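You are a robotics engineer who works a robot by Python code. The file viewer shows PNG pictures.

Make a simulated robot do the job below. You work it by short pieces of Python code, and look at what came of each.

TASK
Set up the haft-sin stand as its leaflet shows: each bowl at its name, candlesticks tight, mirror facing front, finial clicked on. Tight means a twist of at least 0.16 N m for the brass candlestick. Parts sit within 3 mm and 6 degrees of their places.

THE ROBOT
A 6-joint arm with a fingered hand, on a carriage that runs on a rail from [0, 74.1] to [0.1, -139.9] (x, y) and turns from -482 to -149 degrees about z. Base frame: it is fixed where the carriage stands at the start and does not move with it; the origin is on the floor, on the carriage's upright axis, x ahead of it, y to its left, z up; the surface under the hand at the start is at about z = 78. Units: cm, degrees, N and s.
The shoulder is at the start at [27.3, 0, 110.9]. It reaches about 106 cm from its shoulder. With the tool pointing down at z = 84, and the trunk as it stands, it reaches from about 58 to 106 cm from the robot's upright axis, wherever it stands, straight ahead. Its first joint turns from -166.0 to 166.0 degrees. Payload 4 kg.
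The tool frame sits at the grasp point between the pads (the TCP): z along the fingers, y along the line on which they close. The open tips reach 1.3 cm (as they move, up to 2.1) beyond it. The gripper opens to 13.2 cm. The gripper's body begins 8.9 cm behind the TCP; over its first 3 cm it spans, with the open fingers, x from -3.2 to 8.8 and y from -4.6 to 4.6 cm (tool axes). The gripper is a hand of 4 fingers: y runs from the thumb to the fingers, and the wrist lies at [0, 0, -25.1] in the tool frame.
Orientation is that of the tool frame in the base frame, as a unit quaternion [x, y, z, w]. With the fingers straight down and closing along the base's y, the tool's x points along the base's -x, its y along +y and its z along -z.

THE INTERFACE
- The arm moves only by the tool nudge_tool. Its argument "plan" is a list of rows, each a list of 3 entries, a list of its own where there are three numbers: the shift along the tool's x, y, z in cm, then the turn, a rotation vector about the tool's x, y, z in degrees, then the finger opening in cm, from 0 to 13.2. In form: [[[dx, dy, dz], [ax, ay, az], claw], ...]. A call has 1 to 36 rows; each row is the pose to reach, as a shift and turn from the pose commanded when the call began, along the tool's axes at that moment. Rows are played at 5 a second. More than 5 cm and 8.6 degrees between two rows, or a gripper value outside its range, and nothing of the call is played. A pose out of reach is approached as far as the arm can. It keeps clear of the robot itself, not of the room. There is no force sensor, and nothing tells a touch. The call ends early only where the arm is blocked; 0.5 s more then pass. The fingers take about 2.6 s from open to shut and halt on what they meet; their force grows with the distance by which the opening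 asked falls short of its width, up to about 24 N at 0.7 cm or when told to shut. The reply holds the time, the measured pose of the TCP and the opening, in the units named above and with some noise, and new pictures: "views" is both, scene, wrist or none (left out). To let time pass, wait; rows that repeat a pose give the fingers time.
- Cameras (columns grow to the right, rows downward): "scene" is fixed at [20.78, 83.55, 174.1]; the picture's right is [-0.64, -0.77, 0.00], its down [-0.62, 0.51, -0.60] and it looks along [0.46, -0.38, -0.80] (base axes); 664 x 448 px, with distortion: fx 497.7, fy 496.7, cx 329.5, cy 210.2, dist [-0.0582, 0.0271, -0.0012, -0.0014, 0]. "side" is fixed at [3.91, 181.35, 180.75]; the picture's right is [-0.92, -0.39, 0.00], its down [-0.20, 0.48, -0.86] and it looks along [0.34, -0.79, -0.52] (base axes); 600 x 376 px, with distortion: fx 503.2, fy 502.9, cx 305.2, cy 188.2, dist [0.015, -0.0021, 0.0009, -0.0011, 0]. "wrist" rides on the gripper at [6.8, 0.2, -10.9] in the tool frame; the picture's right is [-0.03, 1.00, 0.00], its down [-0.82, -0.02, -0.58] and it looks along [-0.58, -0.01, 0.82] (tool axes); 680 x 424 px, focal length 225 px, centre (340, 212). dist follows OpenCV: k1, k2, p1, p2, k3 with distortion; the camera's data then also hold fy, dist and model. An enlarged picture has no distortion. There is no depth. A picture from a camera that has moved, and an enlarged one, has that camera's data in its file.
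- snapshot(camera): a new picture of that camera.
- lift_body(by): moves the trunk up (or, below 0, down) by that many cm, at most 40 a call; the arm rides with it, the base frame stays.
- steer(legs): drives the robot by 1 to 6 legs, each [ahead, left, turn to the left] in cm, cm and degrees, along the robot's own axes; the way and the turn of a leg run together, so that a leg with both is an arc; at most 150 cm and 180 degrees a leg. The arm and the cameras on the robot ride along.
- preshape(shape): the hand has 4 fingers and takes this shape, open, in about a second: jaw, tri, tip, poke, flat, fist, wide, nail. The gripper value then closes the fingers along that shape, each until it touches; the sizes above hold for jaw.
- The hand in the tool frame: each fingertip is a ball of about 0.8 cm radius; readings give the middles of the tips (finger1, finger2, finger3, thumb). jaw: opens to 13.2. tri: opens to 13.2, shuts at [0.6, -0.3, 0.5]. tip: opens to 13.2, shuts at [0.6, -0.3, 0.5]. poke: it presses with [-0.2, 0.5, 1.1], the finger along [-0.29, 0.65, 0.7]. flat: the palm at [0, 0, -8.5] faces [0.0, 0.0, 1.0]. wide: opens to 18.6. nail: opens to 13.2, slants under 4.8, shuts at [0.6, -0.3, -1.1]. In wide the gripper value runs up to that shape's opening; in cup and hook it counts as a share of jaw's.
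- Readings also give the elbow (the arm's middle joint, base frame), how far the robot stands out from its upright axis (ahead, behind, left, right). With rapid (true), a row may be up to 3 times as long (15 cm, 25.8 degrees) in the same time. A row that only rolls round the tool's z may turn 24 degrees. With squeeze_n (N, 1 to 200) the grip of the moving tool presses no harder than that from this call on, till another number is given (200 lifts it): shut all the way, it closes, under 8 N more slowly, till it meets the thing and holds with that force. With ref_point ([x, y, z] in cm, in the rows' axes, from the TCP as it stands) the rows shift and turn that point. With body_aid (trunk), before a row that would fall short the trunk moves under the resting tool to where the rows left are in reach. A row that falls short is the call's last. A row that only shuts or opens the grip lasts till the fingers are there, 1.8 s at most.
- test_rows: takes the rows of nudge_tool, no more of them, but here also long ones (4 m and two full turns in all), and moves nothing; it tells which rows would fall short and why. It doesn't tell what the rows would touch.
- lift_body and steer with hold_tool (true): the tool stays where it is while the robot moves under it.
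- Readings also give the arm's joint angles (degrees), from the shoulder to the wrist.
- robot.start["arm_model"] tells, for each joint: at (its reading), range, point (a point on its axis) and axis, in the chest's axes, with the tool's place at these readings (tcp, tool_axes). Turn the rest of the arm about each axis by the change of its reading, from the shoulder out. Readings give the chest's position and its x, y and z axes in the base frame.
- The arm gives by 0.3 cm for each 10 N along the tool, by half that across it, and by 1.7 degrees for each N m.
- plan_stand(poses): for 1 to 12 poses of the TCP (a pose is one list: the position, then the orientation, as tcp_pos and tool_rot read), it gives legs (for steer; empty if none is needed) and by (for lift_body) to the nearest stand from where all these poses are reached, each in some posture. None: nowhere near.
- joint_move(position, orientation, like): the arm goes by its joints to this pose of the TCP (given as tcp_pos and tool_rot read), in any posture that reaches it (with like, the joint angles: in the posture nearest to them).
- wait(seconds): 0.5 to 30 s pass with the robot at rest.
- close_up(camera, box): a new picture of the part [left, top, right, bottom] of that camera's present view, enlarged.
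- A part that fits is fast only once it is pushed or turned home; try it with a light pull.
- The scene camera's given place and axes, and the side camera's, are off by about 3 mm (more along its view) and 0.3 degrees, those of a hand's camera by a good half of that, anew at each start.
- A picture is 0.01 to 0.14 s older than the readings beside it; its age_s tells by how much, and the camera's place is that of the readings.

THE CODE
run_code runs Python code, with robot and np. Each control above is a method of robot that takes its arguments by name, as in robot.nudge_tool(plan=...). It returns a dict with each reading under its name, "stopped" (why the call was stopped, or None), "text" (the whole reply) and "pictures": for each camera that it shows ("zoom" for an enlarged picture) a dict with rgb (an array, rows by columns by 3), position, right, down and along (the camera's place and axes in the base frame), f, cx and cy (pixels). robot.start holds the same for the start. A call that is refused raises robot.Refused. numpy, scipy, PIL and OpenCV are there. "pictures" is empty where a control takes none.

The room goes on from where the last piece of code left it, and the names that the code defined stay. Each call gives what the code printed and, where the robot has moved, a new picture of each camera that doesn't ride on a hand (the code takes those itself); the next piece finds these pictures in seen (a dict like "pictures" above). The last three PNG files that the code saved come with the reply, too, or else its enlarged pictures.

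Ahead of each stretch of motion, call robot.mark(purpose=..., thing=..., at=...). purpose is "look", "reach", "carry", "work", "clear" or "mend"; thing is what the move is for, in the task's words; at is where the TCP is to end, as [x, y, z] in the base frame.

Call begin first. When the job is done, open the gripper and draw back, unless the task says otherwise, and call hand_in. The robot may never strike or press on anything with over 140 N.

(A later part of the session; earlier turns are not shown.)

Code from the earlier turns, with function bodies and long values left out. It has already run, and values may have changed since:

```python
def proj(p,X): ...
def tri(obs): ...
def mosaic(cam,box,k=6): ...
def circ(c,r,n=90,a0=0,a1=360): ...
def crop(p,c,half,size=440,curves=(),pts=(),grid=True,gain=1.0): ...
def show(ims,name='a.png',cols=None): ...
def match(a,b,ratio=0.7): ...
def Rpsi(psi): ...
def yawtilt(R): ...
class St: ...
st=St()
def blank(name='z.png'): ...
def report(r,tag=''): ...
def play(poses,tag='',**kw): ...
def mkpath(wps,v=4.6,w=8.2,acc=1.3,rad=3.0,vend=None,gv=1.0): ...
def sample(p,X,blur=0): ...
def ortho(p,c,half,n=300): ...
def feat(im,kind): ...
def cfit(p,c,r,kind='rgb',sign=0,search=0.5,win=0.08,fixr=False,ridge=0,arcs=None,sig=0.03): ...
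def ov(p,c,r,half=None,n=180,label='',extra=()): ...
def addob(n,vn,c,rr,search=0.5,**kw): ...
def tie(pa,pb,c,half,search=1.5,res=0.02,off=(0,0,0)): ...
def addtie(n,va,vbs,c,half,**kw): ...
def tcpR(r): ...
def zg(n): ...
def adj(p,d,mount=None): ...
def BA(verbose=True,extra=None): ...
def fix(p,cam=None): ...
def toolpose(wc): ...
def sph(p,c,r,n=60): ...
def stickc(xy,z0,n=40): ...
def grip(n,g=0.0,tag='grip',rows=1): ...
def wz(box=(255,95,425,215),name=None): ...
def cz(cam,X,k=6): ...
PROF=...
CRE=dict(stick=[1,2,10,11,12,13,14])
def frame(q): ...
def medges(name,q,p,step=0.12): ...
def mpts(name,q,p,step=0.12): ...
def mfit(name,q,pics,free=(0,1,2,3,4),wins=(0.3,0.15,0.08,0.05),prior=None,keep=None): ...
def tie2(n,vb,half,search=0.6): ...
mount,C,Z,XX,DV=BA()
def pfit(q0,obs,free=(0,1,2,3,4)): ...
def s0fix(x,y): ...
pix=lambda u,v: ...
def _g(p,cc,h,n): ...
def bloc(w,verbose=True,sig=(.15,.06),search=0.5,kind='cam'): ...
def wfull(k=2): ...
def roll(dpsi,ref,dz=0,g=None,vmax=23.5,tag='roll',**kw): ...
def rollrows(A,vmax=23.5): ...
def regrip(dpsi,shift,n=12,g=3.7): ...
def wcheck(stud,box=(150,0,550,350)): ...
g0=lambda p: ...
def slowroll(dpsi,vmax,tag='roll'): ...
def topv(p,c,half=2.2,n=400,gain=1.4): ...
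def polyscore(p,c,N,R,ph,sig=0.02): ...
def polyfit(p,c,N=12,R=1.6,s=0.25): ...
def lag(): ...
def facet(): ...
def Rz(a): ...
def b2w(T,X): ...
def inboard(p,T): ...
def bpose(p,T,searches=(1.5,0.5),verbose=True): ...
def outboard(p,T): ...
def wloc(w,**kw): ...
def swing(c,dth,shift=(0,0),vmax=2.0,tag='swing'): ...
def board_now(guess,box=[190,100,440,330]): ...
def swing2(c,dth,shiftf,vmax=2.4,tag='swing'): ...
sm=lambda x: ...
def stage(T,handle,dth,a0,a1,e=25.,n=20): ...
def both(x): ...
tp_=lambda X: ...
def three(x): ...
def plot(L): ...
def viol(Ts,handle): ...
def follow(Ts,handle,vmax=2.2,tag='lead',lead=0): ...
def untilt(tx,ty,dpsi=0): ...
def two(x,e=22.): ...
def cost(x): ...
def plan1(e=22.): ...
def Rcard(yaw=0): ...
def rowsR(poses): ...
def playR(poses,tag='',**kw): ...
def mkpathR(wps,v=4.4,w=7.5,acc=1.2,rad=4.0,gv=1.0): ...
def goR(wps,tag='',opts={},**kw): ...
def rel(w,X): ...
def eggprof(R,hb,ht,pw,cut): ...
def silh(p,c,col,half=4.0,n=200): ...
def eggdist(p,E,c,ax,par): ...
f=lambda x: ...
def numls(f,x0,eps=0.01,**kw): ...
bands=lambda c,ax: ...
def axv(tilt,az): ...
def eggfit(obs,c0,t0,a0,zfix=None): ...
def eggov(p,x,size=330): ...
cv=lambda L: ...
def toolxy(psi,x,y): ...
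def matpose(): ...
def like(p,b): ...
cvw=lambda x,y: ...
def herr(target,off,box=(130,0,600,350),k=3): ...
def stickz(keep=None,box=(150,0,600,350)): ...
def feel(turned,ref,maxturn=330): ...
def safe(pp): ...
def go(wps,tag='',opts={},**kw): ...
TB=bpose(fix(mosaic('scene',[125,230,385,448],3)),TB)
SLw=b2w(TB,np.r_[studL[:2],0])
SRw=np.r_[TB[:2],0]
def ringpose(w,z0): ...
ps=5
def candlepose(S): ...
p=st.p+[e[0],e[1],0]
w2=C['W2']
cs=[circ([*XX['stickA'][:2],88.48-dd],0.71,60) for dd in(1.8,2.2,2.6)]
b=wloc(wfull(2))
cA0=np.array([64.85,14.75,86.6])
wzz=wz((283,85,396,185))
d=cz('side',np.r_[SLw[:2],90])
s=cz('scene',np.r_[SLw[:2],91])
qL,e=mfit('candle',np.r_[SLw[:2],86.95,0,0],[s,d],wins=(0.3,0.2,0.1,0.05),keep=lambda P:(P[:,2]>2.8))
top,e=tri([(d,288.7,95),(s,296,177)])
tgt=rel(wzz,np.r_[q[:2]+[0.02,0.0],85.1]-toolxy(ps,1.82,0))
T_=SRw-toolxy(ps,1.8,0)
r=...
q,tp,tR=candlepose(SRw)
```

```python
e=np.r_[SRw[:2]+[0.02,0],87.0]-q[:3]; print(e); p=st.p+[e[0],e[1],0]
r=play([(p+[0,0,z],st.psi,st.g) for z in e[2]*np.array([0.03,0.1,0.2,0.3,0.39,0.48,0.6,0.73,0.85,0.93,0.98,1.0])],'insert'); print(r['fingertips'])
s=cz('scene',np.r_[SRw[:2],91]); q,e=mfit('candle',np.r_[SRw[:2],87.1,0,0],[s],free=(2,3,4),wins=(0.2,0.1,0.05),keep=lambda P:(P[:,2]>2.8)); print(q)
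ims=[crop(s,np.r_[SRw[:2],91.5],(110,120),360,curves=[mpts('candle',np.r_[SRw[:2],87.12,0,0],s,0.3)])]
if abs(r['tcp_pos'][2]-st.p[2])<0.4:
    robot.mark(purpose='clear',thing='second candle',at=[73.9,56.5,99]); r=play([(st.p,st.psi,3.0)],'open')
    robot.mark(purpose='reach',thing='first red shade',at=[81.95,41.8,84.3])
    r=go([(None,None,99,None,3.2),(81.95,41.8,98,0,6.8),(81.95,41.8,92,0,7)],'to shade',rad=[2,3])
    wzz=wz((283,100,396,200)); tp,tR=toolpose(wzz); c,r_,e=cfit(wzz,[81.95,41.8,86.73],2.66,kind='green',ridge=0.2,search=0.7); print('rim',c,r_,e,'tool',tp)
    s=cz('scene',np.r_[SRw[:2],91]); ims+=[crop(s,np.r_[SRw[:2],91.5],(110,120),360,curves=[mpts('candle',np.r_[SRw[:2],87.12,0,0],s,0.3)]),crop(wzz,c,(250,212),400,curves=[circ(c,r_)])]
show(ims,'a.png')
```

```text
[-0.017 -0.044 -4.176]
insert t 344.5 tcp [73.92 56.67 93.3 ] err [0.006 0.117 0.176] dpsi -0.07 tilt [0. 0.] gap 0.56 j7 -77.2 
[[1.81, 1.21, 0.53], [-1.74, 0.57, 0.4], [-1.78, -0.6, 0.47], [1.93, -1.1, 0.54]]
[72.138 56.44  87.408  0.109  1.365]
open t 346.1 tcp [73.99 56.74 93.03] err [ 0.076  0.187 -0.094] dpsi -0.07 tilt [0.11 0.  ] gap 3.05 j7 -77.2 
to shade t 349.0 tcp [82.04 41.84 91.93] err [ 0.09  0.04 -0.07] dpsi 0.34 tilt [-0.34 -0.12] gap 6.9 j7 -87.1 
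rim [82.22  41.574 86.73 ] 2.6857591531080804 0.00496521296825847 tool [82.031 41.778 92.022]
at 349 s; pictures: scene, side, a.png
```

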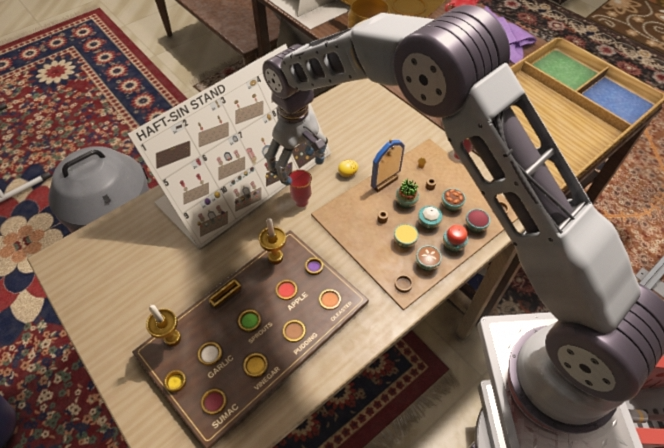

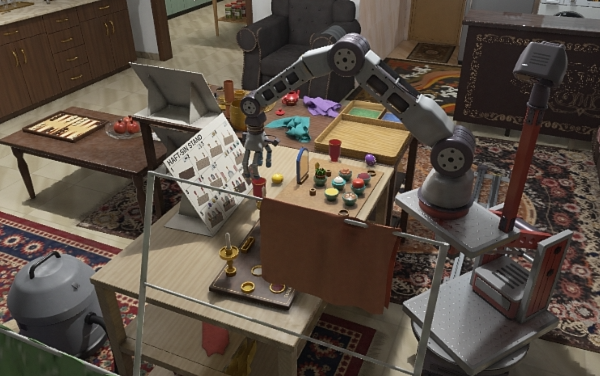

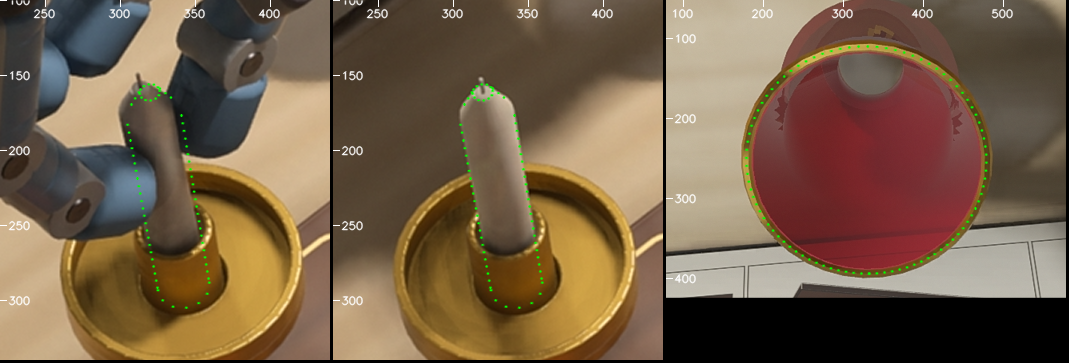

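```python
tgt=rel(wzz,[c[0]-0.03,c[1],77.96+5.8+0.5]); print(tgt)
r=go([(tgt[0],tgt[1],88,None,6.8),(*tgt,None,6.2,1.6)],'down',rad=1.0)
r=grip(6,3.7)
robot.mark(purpose='carry',thing='first red shade',at=[float(SLw[0]),float(SLw[1]),93.8])
r=go([(None,None,tgt[2]+1.5,None,None,0.9),(82,43,100,None,None),(80,66,105.5,None,None),(SLw[0],SLw[1],105.5,None,None),(SLw[0],SLw[1],102.8,None,None,1.4)],'carry',rad=[0.5,5,6,2]); print(r['fingertips'])
PROF['shade']=[(0,0),(0,1.45),(1.3,1.45),(3.2,2.52),(5,2.52),(7.2,2.42),(8.7,2.72),(8.8,2.66),(8.79,0)]; CRE['shade']=[1,7]
def shadepose(S,z0=6.3):
    b=wloc(wfull(2)); wzz=like(wz((255,95,425,290)),b); tp,tR=toolpose(b); c0=tp+tR.apply([0,0,z0])
    s=cz('scene',c0+[0,0,3]); d=cz('side',c0+[0,0,3]); 
    q,e=mfit('shade',np.r_[c0,0,0],[wzz,s,d],wins=(0.4,0.25,0.15,0.08)); print('shade',q,e,tR.inv().apply(q[:3]-tp),'tool',tp)
    cand=np.r_[S[:2],87.12,0,0]; hole=circ([0,0,0.3],1.05,36)@frame(q).T+q[:3]
    show([crop(wzz,(340,212),(212,212),424,curves=[mpts('shade',q,wzz,0.3),hole,mpts('candle',cand,wzz,0.3)]),crop(s,c0+[0,0,3],(130,160),424,curves=[mpts('shade',q,s,0.3),hole]),crop(d,c0+[0,0,3],(75,115),424,curves=[mpts('shade',q,d,0.3),hole])],'a.png'); return q,tp,tR,wzz
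q,tp,tR,wzz=shadepose(SLw); print(SLw)
```

```text
[82.109 41.596 84.238]
down t 350.7 tcp [82.35 41.65 84.35] err [0.241 0.054 0.112] dpsi 0.34 tilt [-0.23 -0.12] gap 6.15 j7 -87.2 
grip t 352.4 tcp [82.35 41.65 84.37] err [0.241 0.054 0.132] dpsi 0.34 tilt [-0.23 -0.12] gap 3.58 j7 -87.2 
[[1.8, 2.39, 0.48], [-1.75, 2.38, 0.41], [-1.78, -2.27, 0.46], [1.88, -2.51, 0.58]]
carry t 356.7 tcp [ 70.18  83.4  102.67] err [ 0.099  0.053 -0.13 ] dpsi 0.34 tilt [-0.23 -0.12] gap 3.76 j7 -50.3 
[[1.75, 2.64, 0.41], [-1.81, 2.76, 0.53], [-1.86, -2.73, 0.52], [1.78, -2.67, 0.46]]
bloc n 23 d [ 0.009  0.104 -0.025  0.004 -0.001 -0.004] sd [0.038 0.036 0.031] rms 0.002
shade [70.001 83.569 96.385 -2.075 -1.167] 0.018232283646228375 [-0.025  0.183  6.364] tool [ 70.002  83.4   102.749]
[70.081 83.347  0.   ]
at 357 s; pictures: scene, side, a.png
```

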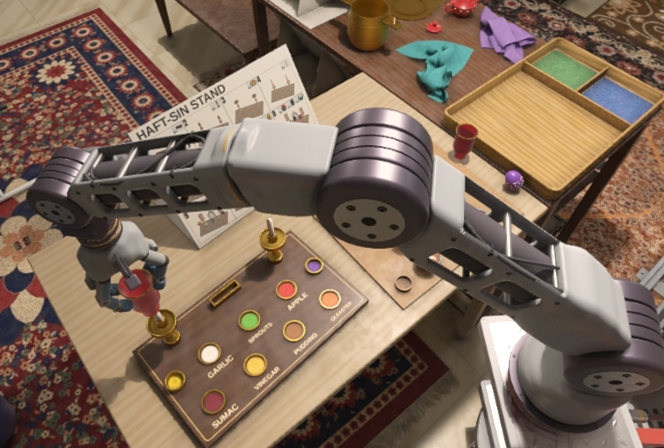

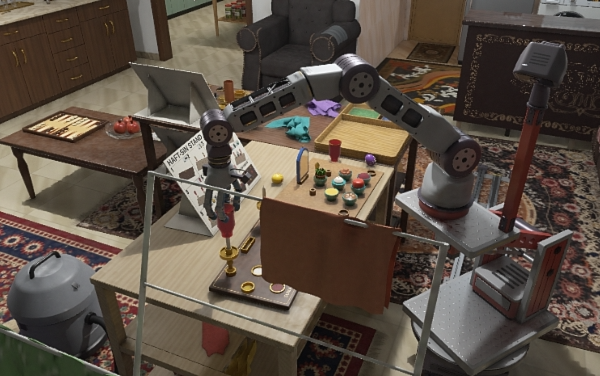

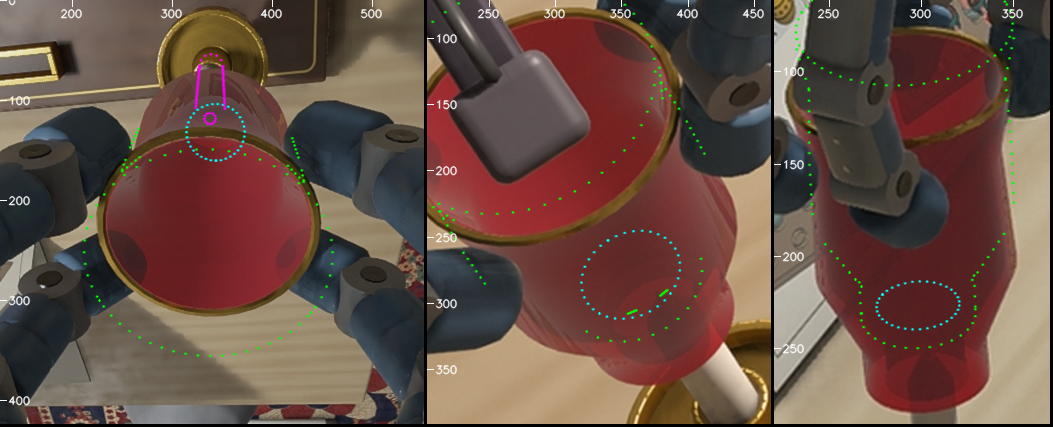

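```python
q,tp,tR,wzz=shadepose(SLw,8.55)
```

```text
bloc n 23 d [ 0.009  0.104 -0.025  0.005 -0.001 -0.004] sd [0.038 0.036 0.031] rms 0.002
shade [69.718 83.642 94.595  2.355 -1.258] 0.022247124758027224 [0.251 0.261 8.155] tool [ 70.002  83.4   102.749]
at 357 s; pictures: a.png
```

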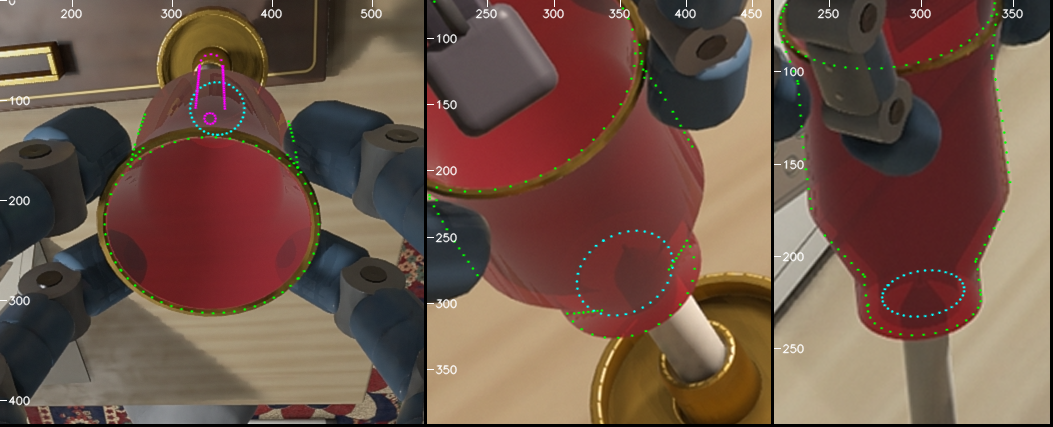

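```python
PROF['shade']=[(0,0),(0,1.58),(1.25,1.58),(3.3,2.57),(3.6,2.58),(7.2,2.42),(8.65,2.7),(8.78,2.66),(8.77,0)]; CRE['shade']=[1,7]
def shadepose(S,z0=6.3,q0=None):
    b=wloc(wfull(2)); wzz=like(wz((255,95,425,290)),b); tp,tR=toolpose(b); c0=tp+tR.apply([0,0,z0])
    s=cz('scene',c0+[0,0,3]); d=cz('side',c0+[0,0,3]); 
    cr,rr,e=cfit(wzz,c0+[0,0,8.77],2.66,kind='green',ridge=0.2,search=0.8,win=0.25); cr,rr,e=cfit(wzz,cr,rr,kind='green',ridge=0.2,search=0.1); cr=wzz['position']+(cr-wzz['position'])*2.665/rr; print('rim',cr,tR.inv().apply(cr-tp))
    res=[mfit('shade',np.r_[cr+[dx,dy,-8.77],-dx/8.77*57.3,-dy/8.77*57.3],[s,d,wzz],wins=(0.25,0.15,0.08,0.05)) for dx,dy in[(0,0),(.3,0),(-.3,0),(0,.3),(0,-.3)]]
    print([(a.round(2).tolist(),round(e,4)) for a,e in res]); q,e=min(res,key=lambda a:a[1]); print('shade',q,tR.inv().apply(q[:3]-tp),'tool',tp)
    cand=np.r_[S[:2],87.12,0,0]; hole=circ([0,0,0.3],1.05,36)@frame(q).T+q[:3]
    show([crop(wzz,(340,212),(160,212),424,curves=[mpts('shade',q,wzz,0.3),hole,mpts('candle',cand,wzz,0.3)]),crop(s,q[:3]+[0,0,3],(130,160),424,curves=[mpts('shade',q,s,0.3),hole]),crop(d,q[:3]+[0,0,3],(75,115),424,curves=[mpts('shade',q,d,0.3),hole])],'a.png'); return q,tp,tR,wzz
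q,tp,tR,wzz=shadepose(SLw,8.3)
```

```text
bloc n 23 d [ 0.009  0.104 -0.025  0.004 -0.001 -0.004] sd [0.038 0.036 0.031] rms 0.002
rim [ 70.047  83.375 103.32 ] [-0.043 -0.026 -0.571]
[([69.87, 83.6, 94.61, 1.37, -0.95], 0.011), ([69.87, 83.6, 94.61, 1.32, -0.93], 0.0108), ([69.87, 83.6, 94.61, 1.38, -0.95], 0.0109), ([69.87, 83.6, 94.61, 1.35, -0.92], 0.011), ([69.88, 83.6, 94.61, 1.28, -0.89], 0.0111)]
shade [69.874 83.602 94.613  1.319 -0.926] [0.095 0.22  8.136] tool [ 70.002  83.4   102.749]
at 357 s; pictures: a.png
```

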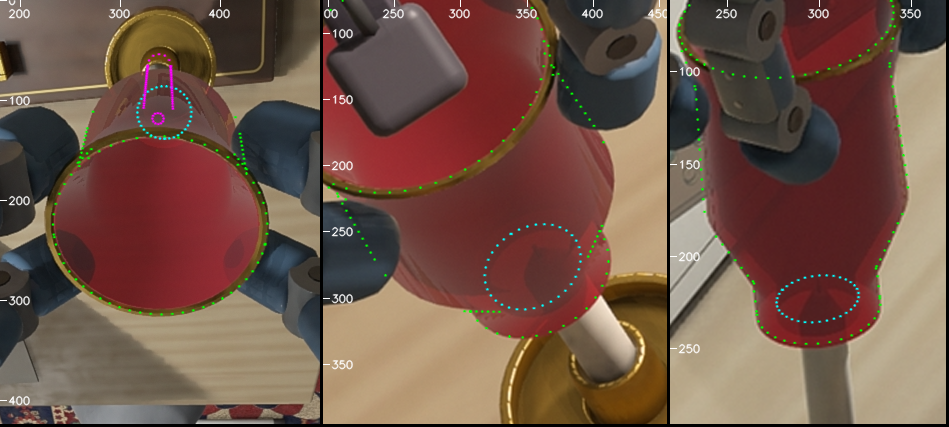

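```python
e=np.r_[SLw[:2],89.85]-q[:3]; p=st.p+[e[0],e[1],0]; print(e)
r=play([(p+[0,0,z],st.psi,st.g) for z in e[2]*np.array([0.01,0.08,0.22,0.42,0.64,0.83,0.95,1.0])],'lower'); print(r['fingertips'])
q,tp,tR,wzz=shadepose(SLw,8.2)
```

```text
[ 0.207 -0.255 -4.763]
lower t 358.7 tcp [70.3  83.21 98.06] err [0.012 0.118 0.023] dpsi 0.34 tilt [-0.23 -0.12] gap 3.76 j7 -50.6 
[[1.75, 2.64, 0.41], [-1.81, 2.76, 0.53], [-1.86, -2.73, 0.52], [1.78, -2.67, 0.46]]
bloc n 17 d [ 0.035  0.011 -0.016  0.01   0.002  0.004] sd [0.036 0.036 0.029] rms 0.002
rim [70.316 83.185 98.693] [-0.059 -0.027 -0.564]
[([70.03, 83.54, 90.03, 1.95, -1.96], 0.0107), ([70.27, 83.21, 90.01, 0.25, 0.49], 0.0119), ([70.01, 83.56, 90.03, 2.14, -2.11], 0.0111), ([70.01, 83.56, 90.03, 2.13, -2.13], 0.0107), ([70.34, 83.09, 89.92, -0.01, 1.08], 0.0128)]
shade [70.01  83.564 90.031  2.128 -2.128] [0.213 0.379 8.098] tool [70.255 83.21  98.129]
at 359 s; pictures: scene, side, a.png
```

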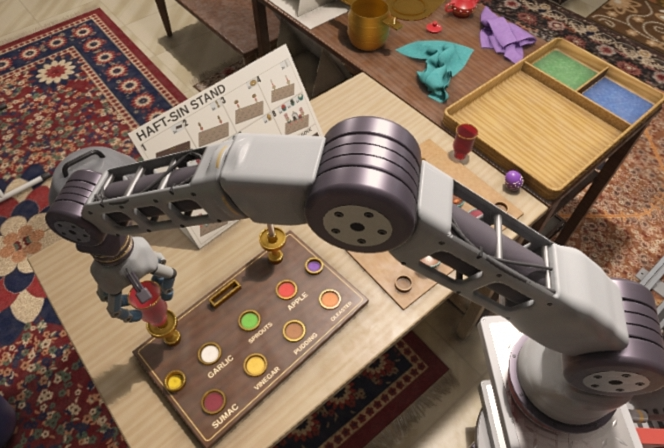

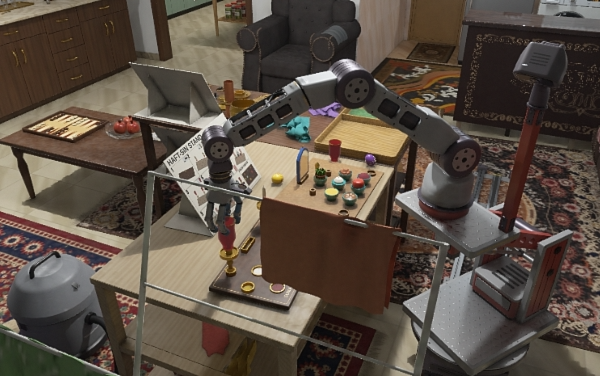

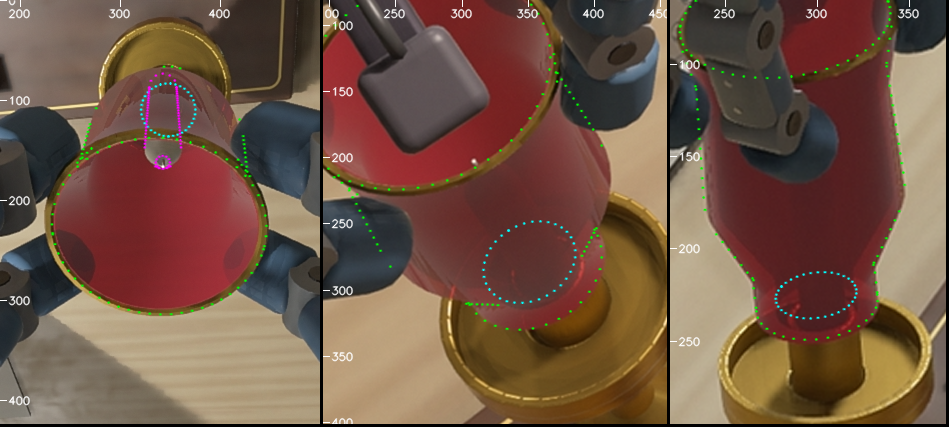

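```python
b=wloc(wfull(2),verbose=False); w6=like(wz((283,105,396,176)),b); s=cz('scene',q[:3]); d=cz('side',q[:3])
cu=[circ(np.r_[SLw[:2],89.49],0.92,36),circ(np.r_[SLw[:2],90.0],1.58,60)]
show([crop(w6,(340,212),(230,212),460,gain=1.4,curves=cu),crop(s,np.r_[SLw[:2],90.3],(75,75),424,gain=1.4,curves=cu),crop(d,np.r_[SLw[:2],90.3],(55,55),424,gain=1.4,curves=cu)],'a.png')
```

```text
at 359 s; pictures: a.png
```

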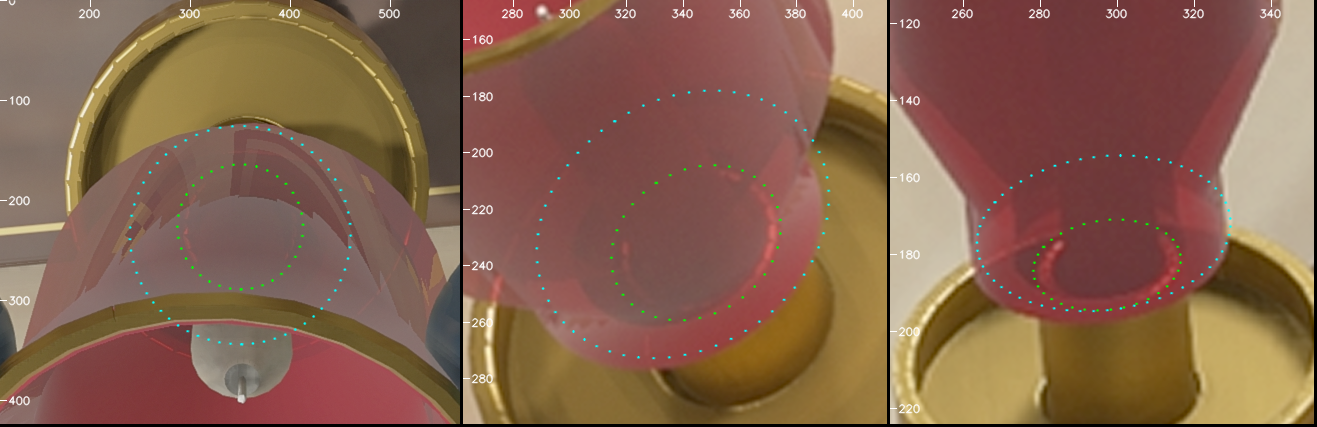

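```python
p=st.p+[0,-0.04,0]
r=play([(p+[0,0,z],st.psi,st.g) for z in -2.45*np.array([0.04,0.13,0.25,0.42,0.62,0.8,0.93,1.0])],'lower'); print(r['fingertips'])
def shadechk(S,zb=87.44):
    q=np.r_[S[:2],zb,0,0]; s=cz('scene',q[:3]+[0,0,4]); d=cz('side',q[:3]+[0,0,4])
    return [crop(s,q[:3]+[0,0,4],(130,160),400,curves=[mpts('shade',q,s,0.3)]),crop(d,q[:3]+[0,0,4],(80,120),400,curves=[mpts('shade',q,d,0.3)])]
show(shadechk(SLw),'a.png')
```

```text
lower t 360.9 tcp [70.47 83.32 95.68] err [0.182 0.268 0.093] dpsi 0.34 tilt [-0.23 -0.12] gap 3.72 j7 -50.7 
[[1.8, 2.55, 0.45], [-1.79, 2.6, 0.5], [-1.82, -2.66, 0.47], [1.9, -2.63, 0.47]]
at 361 s; pictures: scene, side, a.png
```

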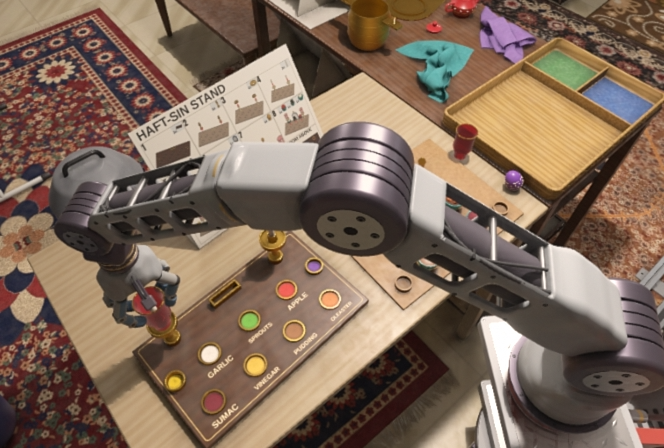

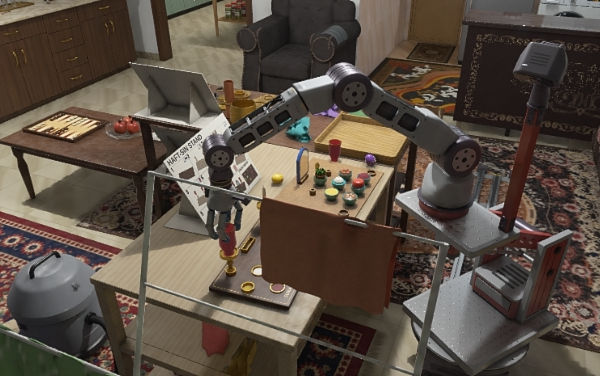

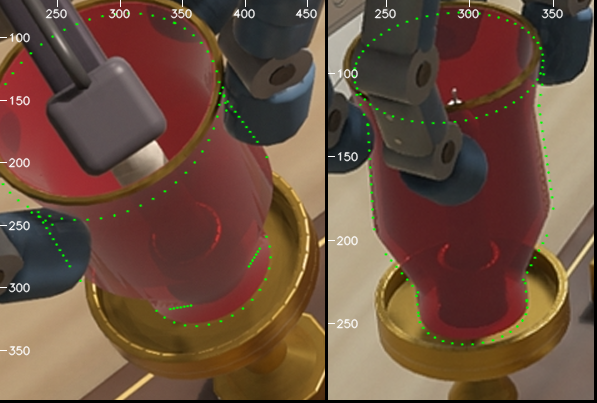

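```python
robot.mark(purpose='clear',thing='first red shade',at=[70.2,83.2,101])
r=play([(st.p+[-0.12,0.05,-0.05],st.psi,st.g),(st.p+[-0.15,0.05,-0.05],st.psi,6.8)],'open')
robot.mark(purpose='reach',thing='second red shade',at=[67.4,0.4,86.0])
r=go([(None,None,101.5,None,6.8),(62,50,102,-10,6.8),(62,10,100,-30,7),(67.4,0.4,96,-40,7),(67.4,0.4,92,-40,7)],'to shade',rad=[2.5,8,6,2])
wzz=wz((283,100,396,200)); tp,tR=toolpose(wzz); c,r_,e=cfit(wzz,[67.4,0.4,86.73],2.66,kind='green',ridge=0.2,search=0.7); print('rim',c,r_,e,'tool',tp)
show(shadechk(SLw)+[crop(wzz,c,(250,212),400,curves=[circ(c,r_)])],'a.png')
```

```text
open t 362.3 tcp [70.3  83.22 95.54] err [0.162 0.118 0.003] dpsi 0.34 tilt [-0.23 -0.12] gap 6.72 j7 -50.6 
to shade t 367.7 tcp [67.78  0.65 91.99] err [ 0.38  0.25 -0.01] dpsi 0.01 tilt [0.04 0.11] gap 6.88 j7 -86.4 
rim [67.532  0.151 86.73 ] 2.6769907248656644 0.008157414990044007 tool [67.625  0.512 91.829]
at 368 s; pictures: scene, side, a.png
```

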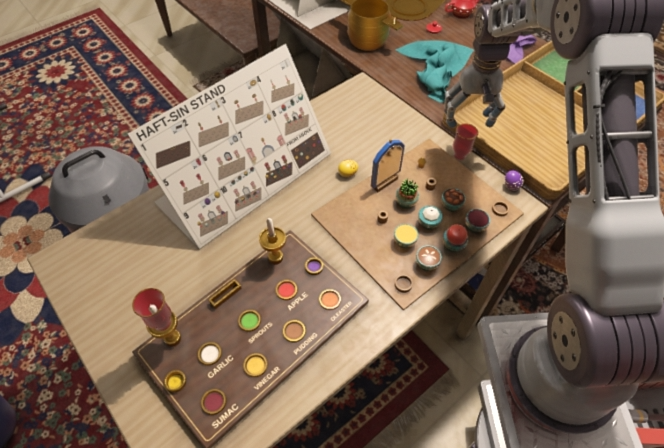

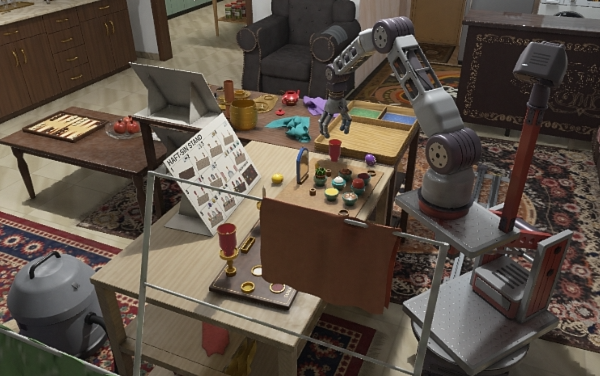

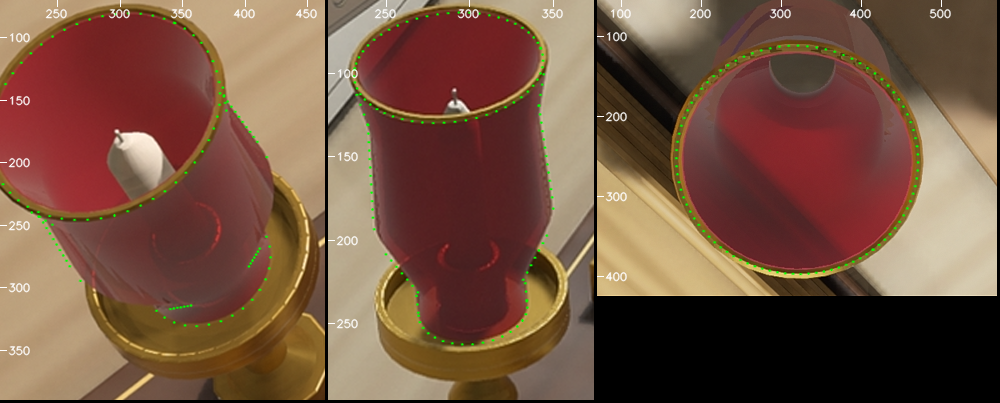

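```python
tgt=rel(wzz,[c[0],c[1],77.96+7.4+0.5]); print(tgt)
r=go([(tgt[0],tgt[1],89,None,6.8),(*tgt,None,6.2,1.6)],'down',rad=1.0)
r=grip(8,3.5)
robot.mark(purpose='carry',thing='second red shade',at=[float(SRw[0]),float(SRw[1]),95.5])
r=go([(None,None,tgt[2]+1.5,None,None,0.9),(66.5,2,101,None,None),(65,28,107,-20,None),(SRw[0],SRw[1],107.5,0,None),(SRw[0],SRw[1],104.6,0,None,1.4)],'carry',rad=[0.5,6,8,2]); print(r['fingertips'])
q,tp,tR,wzz=shadepose(SRw,8.05); print(SRw)
```

```text
[67.307  0.039 86.031]
down t 369.2 tcp [67.54  0.19 86.16] err [0.233 0.151 0.129] dpsi 0.01 tilt [0.04 0.11] gap 6.26 j7 -86.9 
grip t 370.7 tcp [67.54  0.2  86.14] err [0.233 0.161 0.109] dpsi 0.01 tilt [0.04 0.11] gap 3.71 j7 -86.9 
[[1.81, 2.41, 0.58], [-1.81, 2.43, 0.5], [-1.73, -2.64, 0.41], [1.85, -2.59, 0.47]]
carry t 375.2 tcp [ 72.1   56.58 104.6 ] err [-0.038  0.14   0.   ] dpsi -0.11 tilt [-0.   -0.23] gap 3.76 j7 -71.5 
[[1.81, 2.36, 0.32], [-1.81, 2.39, 0.39], [-1.73, -2.64, 0.41], [1.8, -2.52, 0.45]]
bloc n 14 d [ 0.095  0.093  0.111  0.014 -0.008  0.008] sd [0.044 0.047 0.046] rms 0.003
rim [ 72.197  56.417 105.284] [-0.125 -0.08  -0.716]
[([72.1, 56.6, 96.49, 1.05, -1.14], 0.0072), ([72.1, 56.6, 96.49, 1.05, -1.14], 0.0075), ([72.1, 56.59, 96.49, 1.05, -1.15], 0.0075), ([72.1, 56.6, 96.49, 1.05, -1.14], 0.0075), ([72.11, 56.59, 96.49, 1.04, -1.15], 0.0075)]
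shade [72.102 56.595 96.49   1.049 -1.141] [-0.036  0.14   8.077] tool [ 72.072  56.494 104.567]
[72.138 56.44   0.   ]
at 375 s; pictures: scene, side, a.png
```

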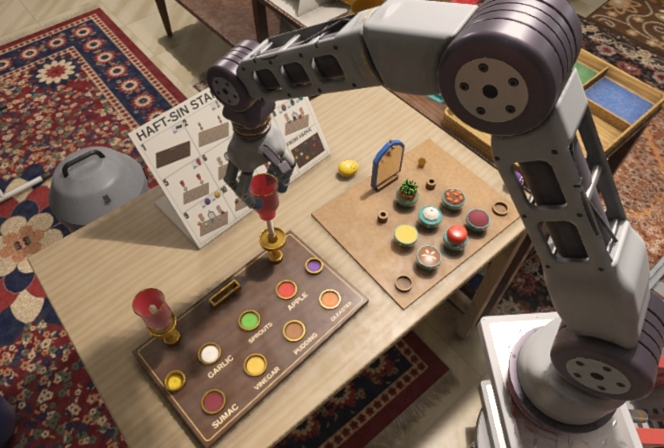

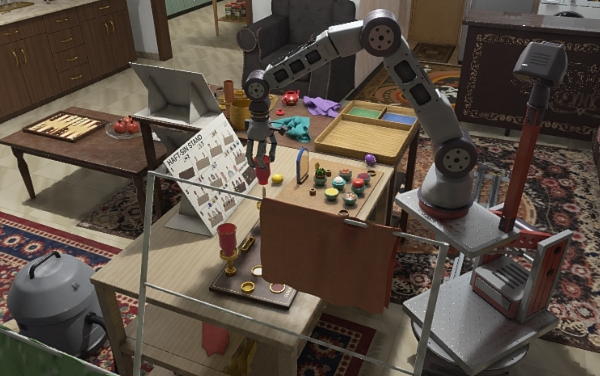

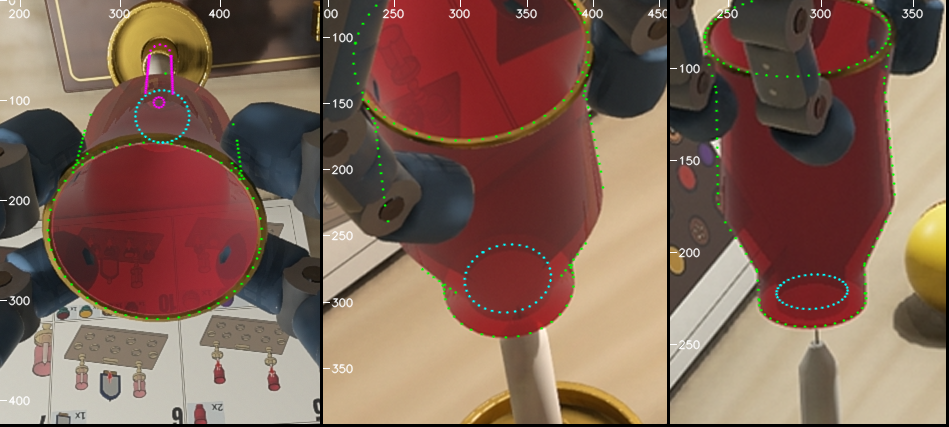

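```python
e=np.r_[SRw[:2],89.85]-q[:3]; p=st.p+[e[0],e[1],0]; print(e)
r=play([(p+[0,0,z],st.psi,st.g) for z in e[2]*np.array([0.01,0.06,0.17,0.33,0.52,0.7,0.85,0.95,1.0])],'lower'); print(r['fingertips'])
b=wloc(wfull(2)); tp,tR=toolpose(b); print(tp+tR.apply([-0.036,0.14,8.077])); w6=like(wz((283,105,396,176)),b); s=cz('scene',np.r_[SRw[:2],90])
cu=[circ(np.r_[SRw[:2],89.49],0.92,36),circ(np.r_[SRw[:2],89.85],1.58,60),circ(np.r_[SRw[:2],93.3],2.58,80)]
show([crop(w6,(340,212),(280,212),520,gain=1.4,curves=cu),crop(s,np.r_[SRw[:2],90.3],(75,75),400,gain=1.4,curves=cu[:2])],'a.png')
```

```text
[ 0.036 -0.155 -6.64 ]
lower t 377.6 tcp [72.12 56.38 97.85] err [-0.054  0.095 -0.11 ] dpsi -0.11 tilt [-0.   -0.23] gap 3.68 j7 -71.6 
[[1.81, 2.36, 0.32], [-1.75, 2.46, 0.46], [-1.73, -2.64, 0.41], [1.93, -2.55, 0.32]]
bloc n 12 d [ 0.103  0.13   0.042  0.008 -0.008  0.014] sd [0.04  0.042 0.038] rms 0.003
[72.134 56.5   89.827]
at 378 s; pictures: scene, side, a.png
```

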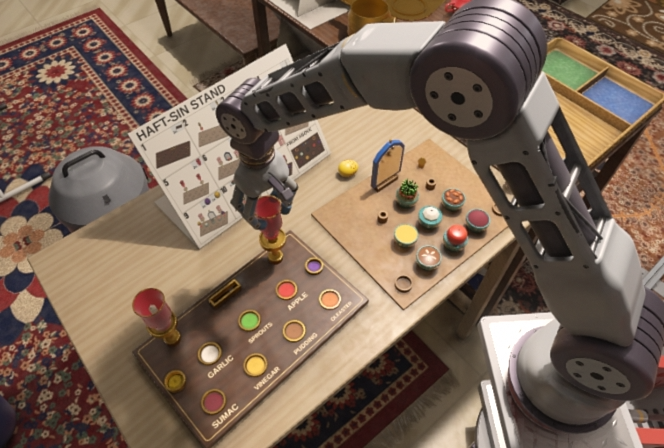

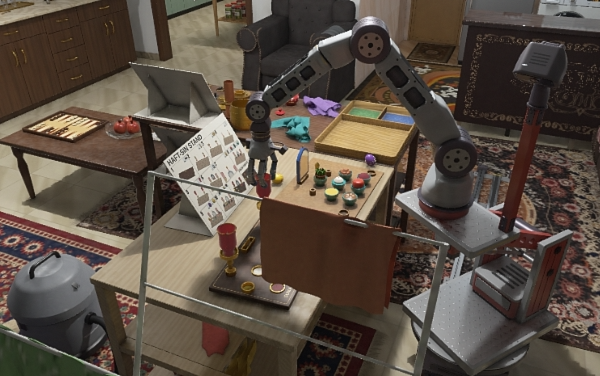

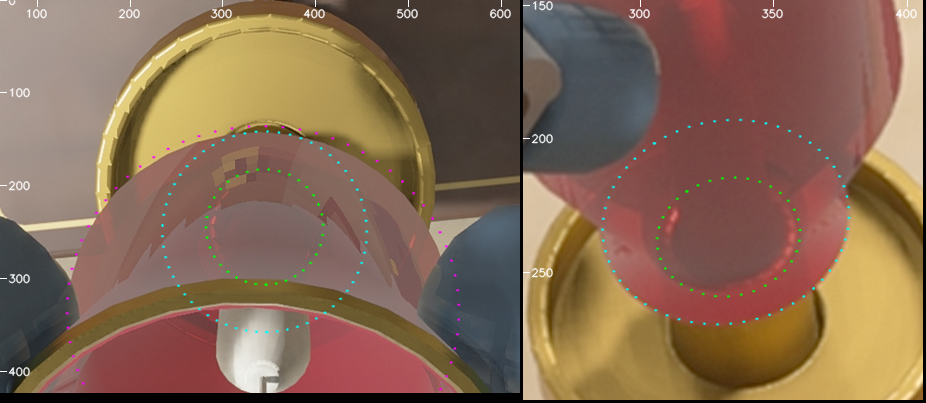

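```python
import inspect
tgt=st.p+[0,-0.04,-2.42]
robot.mark(purpose='carry',thing='glass shade',at=tgt.tolist())
r=go([(tgt[0],tgt[1],tgt[2],0,None,1.0)],'seat shade')
show(shadechk(SRw),'a.png')
```

```text
seat shade t 378.7 tcp [72.43 56.24 95.58] err [ 0.256 -0.005  0.04 ] dpsi -0.11 tilt [ 0.11 -0.11] gap 3.64 j7 -72.0
at 379 s; pictures: scene, side, a.png
```

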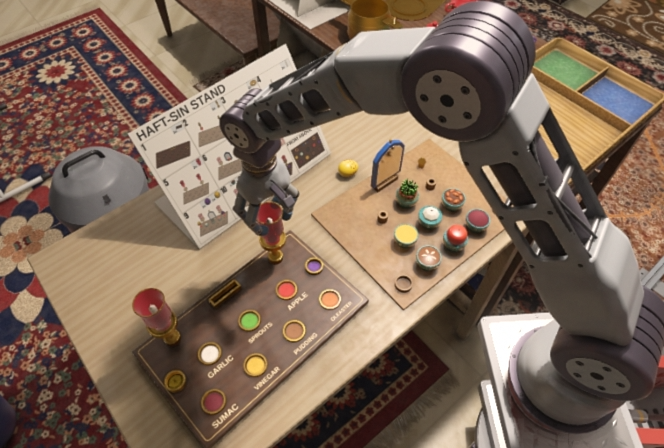

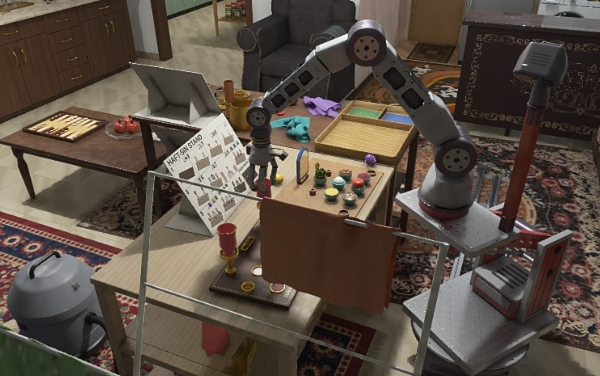

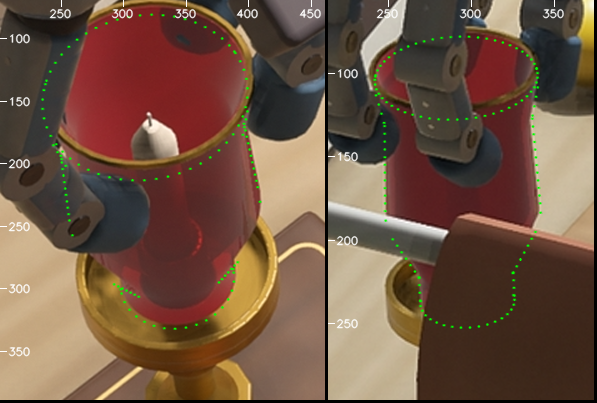

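```python
print(PROF['shade'], CRE.get('shade'))
print(st.last['fingertips'], st.last['tool_rot'])
q=np.r_[SRw[:2],87.44,0,0]
s=cz('scene',q[:3]+[0,0,4]); d=cz('side',q[:3]+[0,0,4]); w=wz((230,130,450,320))
res=mfit('shade',q,[s,d])
print(res)
show([crop(s,q[:3]+[0,0,4],(130,160),500),crop(d,q[:3]+[0,0,4],(80,120),500),w['rgb']],'a.png')
```

```text
[(0, 0), (0, 1.58), (1.25, 1.58), (3.3, 2.57), (3.6, 2.58), (7.2, 2.42), (8.65, 2.7), (8.78, 2.66), (8.77, 0)] [1, 7]
[[1.81, 2.36, 0.32], [-1.85, 2.53, 0.43], [-1.79, -2.49, 0.54], [1.89, -2.43, 0.45]] [0.001, 1.0, -0.001, 0.001]
(array([72.172, 56.405, 87.682,  1.171, -0.968]), 0.00797983506409693)
at 379 s; pictures: a.png
```

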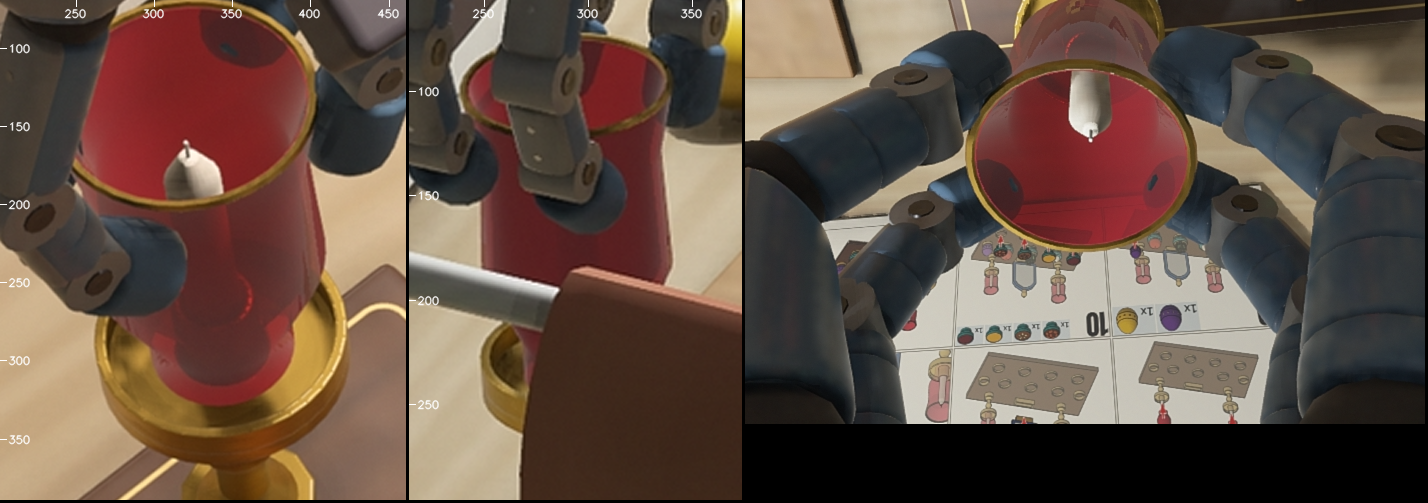

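```python
qL=np.r_[SLw[:2],87.44,0,0]
print(mfit('shade',qL,[cz('scene',qL[:3]+[0,0,4]),cz('side',qL[:3]+[0,0,4])]))
p=st.p+[-0.1,0,-0.2]
play([(p,0,3.5)],'seat')
robot.mark(purpose='clear',thing='glass shade',at=[p[0],p[1],102])
play([(p,0,6.8)],'open')
print(st.last['fingertips'])
s=cz('scene',q[:3]+[0,0,4]); d=cz('side',q[:3]+[0,0,4])
print(mfit('shade',q,[s,d]))
show(shadechk(SRw),'a.png')
```

```text
(array([69.969, 83.345, 87.765,  0.39 ,  0.449]), 0.01055003508836985)
seat t 379.5 tcp [72.35 56.27 95.55] err [0.276 0.025 0.21 ] dpsi -0.11 tilt [ 0.23 -0.23] gap 3.73 j7 -71.8 
open t 381.0 tcp [72.22 56.18 95.39] err [ 0.146 -0.065  0.05 ] dpsi -0.11 tilt [-0.   -0.34] gap 6.71 j7 -71.7 
[[1.85, 4.07, 0.51], [-1.82, 4.24, 0.57], [-1.79, -4.2, 0.52], [1.77, -4.22, 0.55]]
(array([72.161, 56.405, 87.616,  0.363,  0.008]), 0.010192894180897732)
at 381 s; pictures: scene, side, a.png
```

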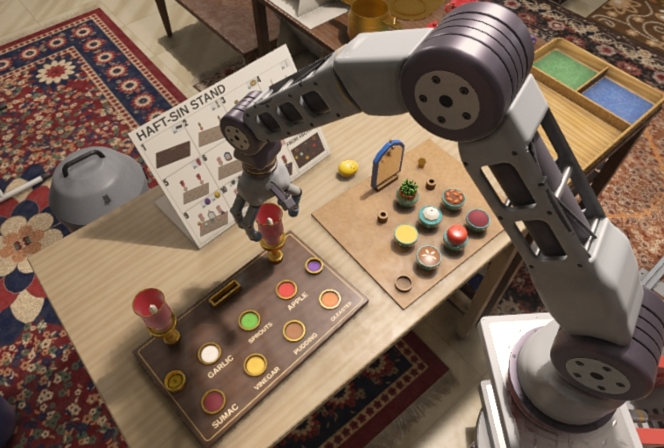

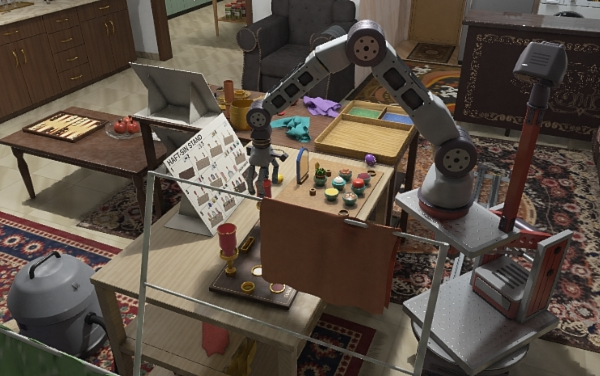

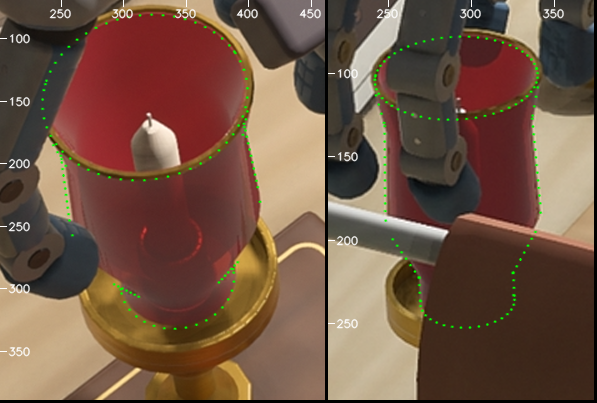

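```python
sm=cz('scene',[72.6,22.8,87]); dm=cz('side',[72.6,22.8,87])
slot0=b2w(TB,[70.35,69.0,81]); print(slot0)
ss=cz('scene',slot0); ds=cz('side',slot0)
sf=cz('scene',[70.9,11.5,80]); df=cz('side',[70.9,11.5,80])
show([crop(sm,[72.6,22.8,87],(150,190),620),crop(dm,[72.6,22.8,87],(110,150),620),crop(sf,[70.9,11.5,80],60,400)],'a.png')
show([crop(ss,slot0,(140,120),700),crop(ds,slot0,(110,90),700)],'b.png')
print([k for k in C.keys()])
```

```text
[71.715 69.913 81.   ]
['D0', 'S0', 'W0', 'W1', 'W2', 'W3']
at 381 s; pictures: a.png, b.png
```

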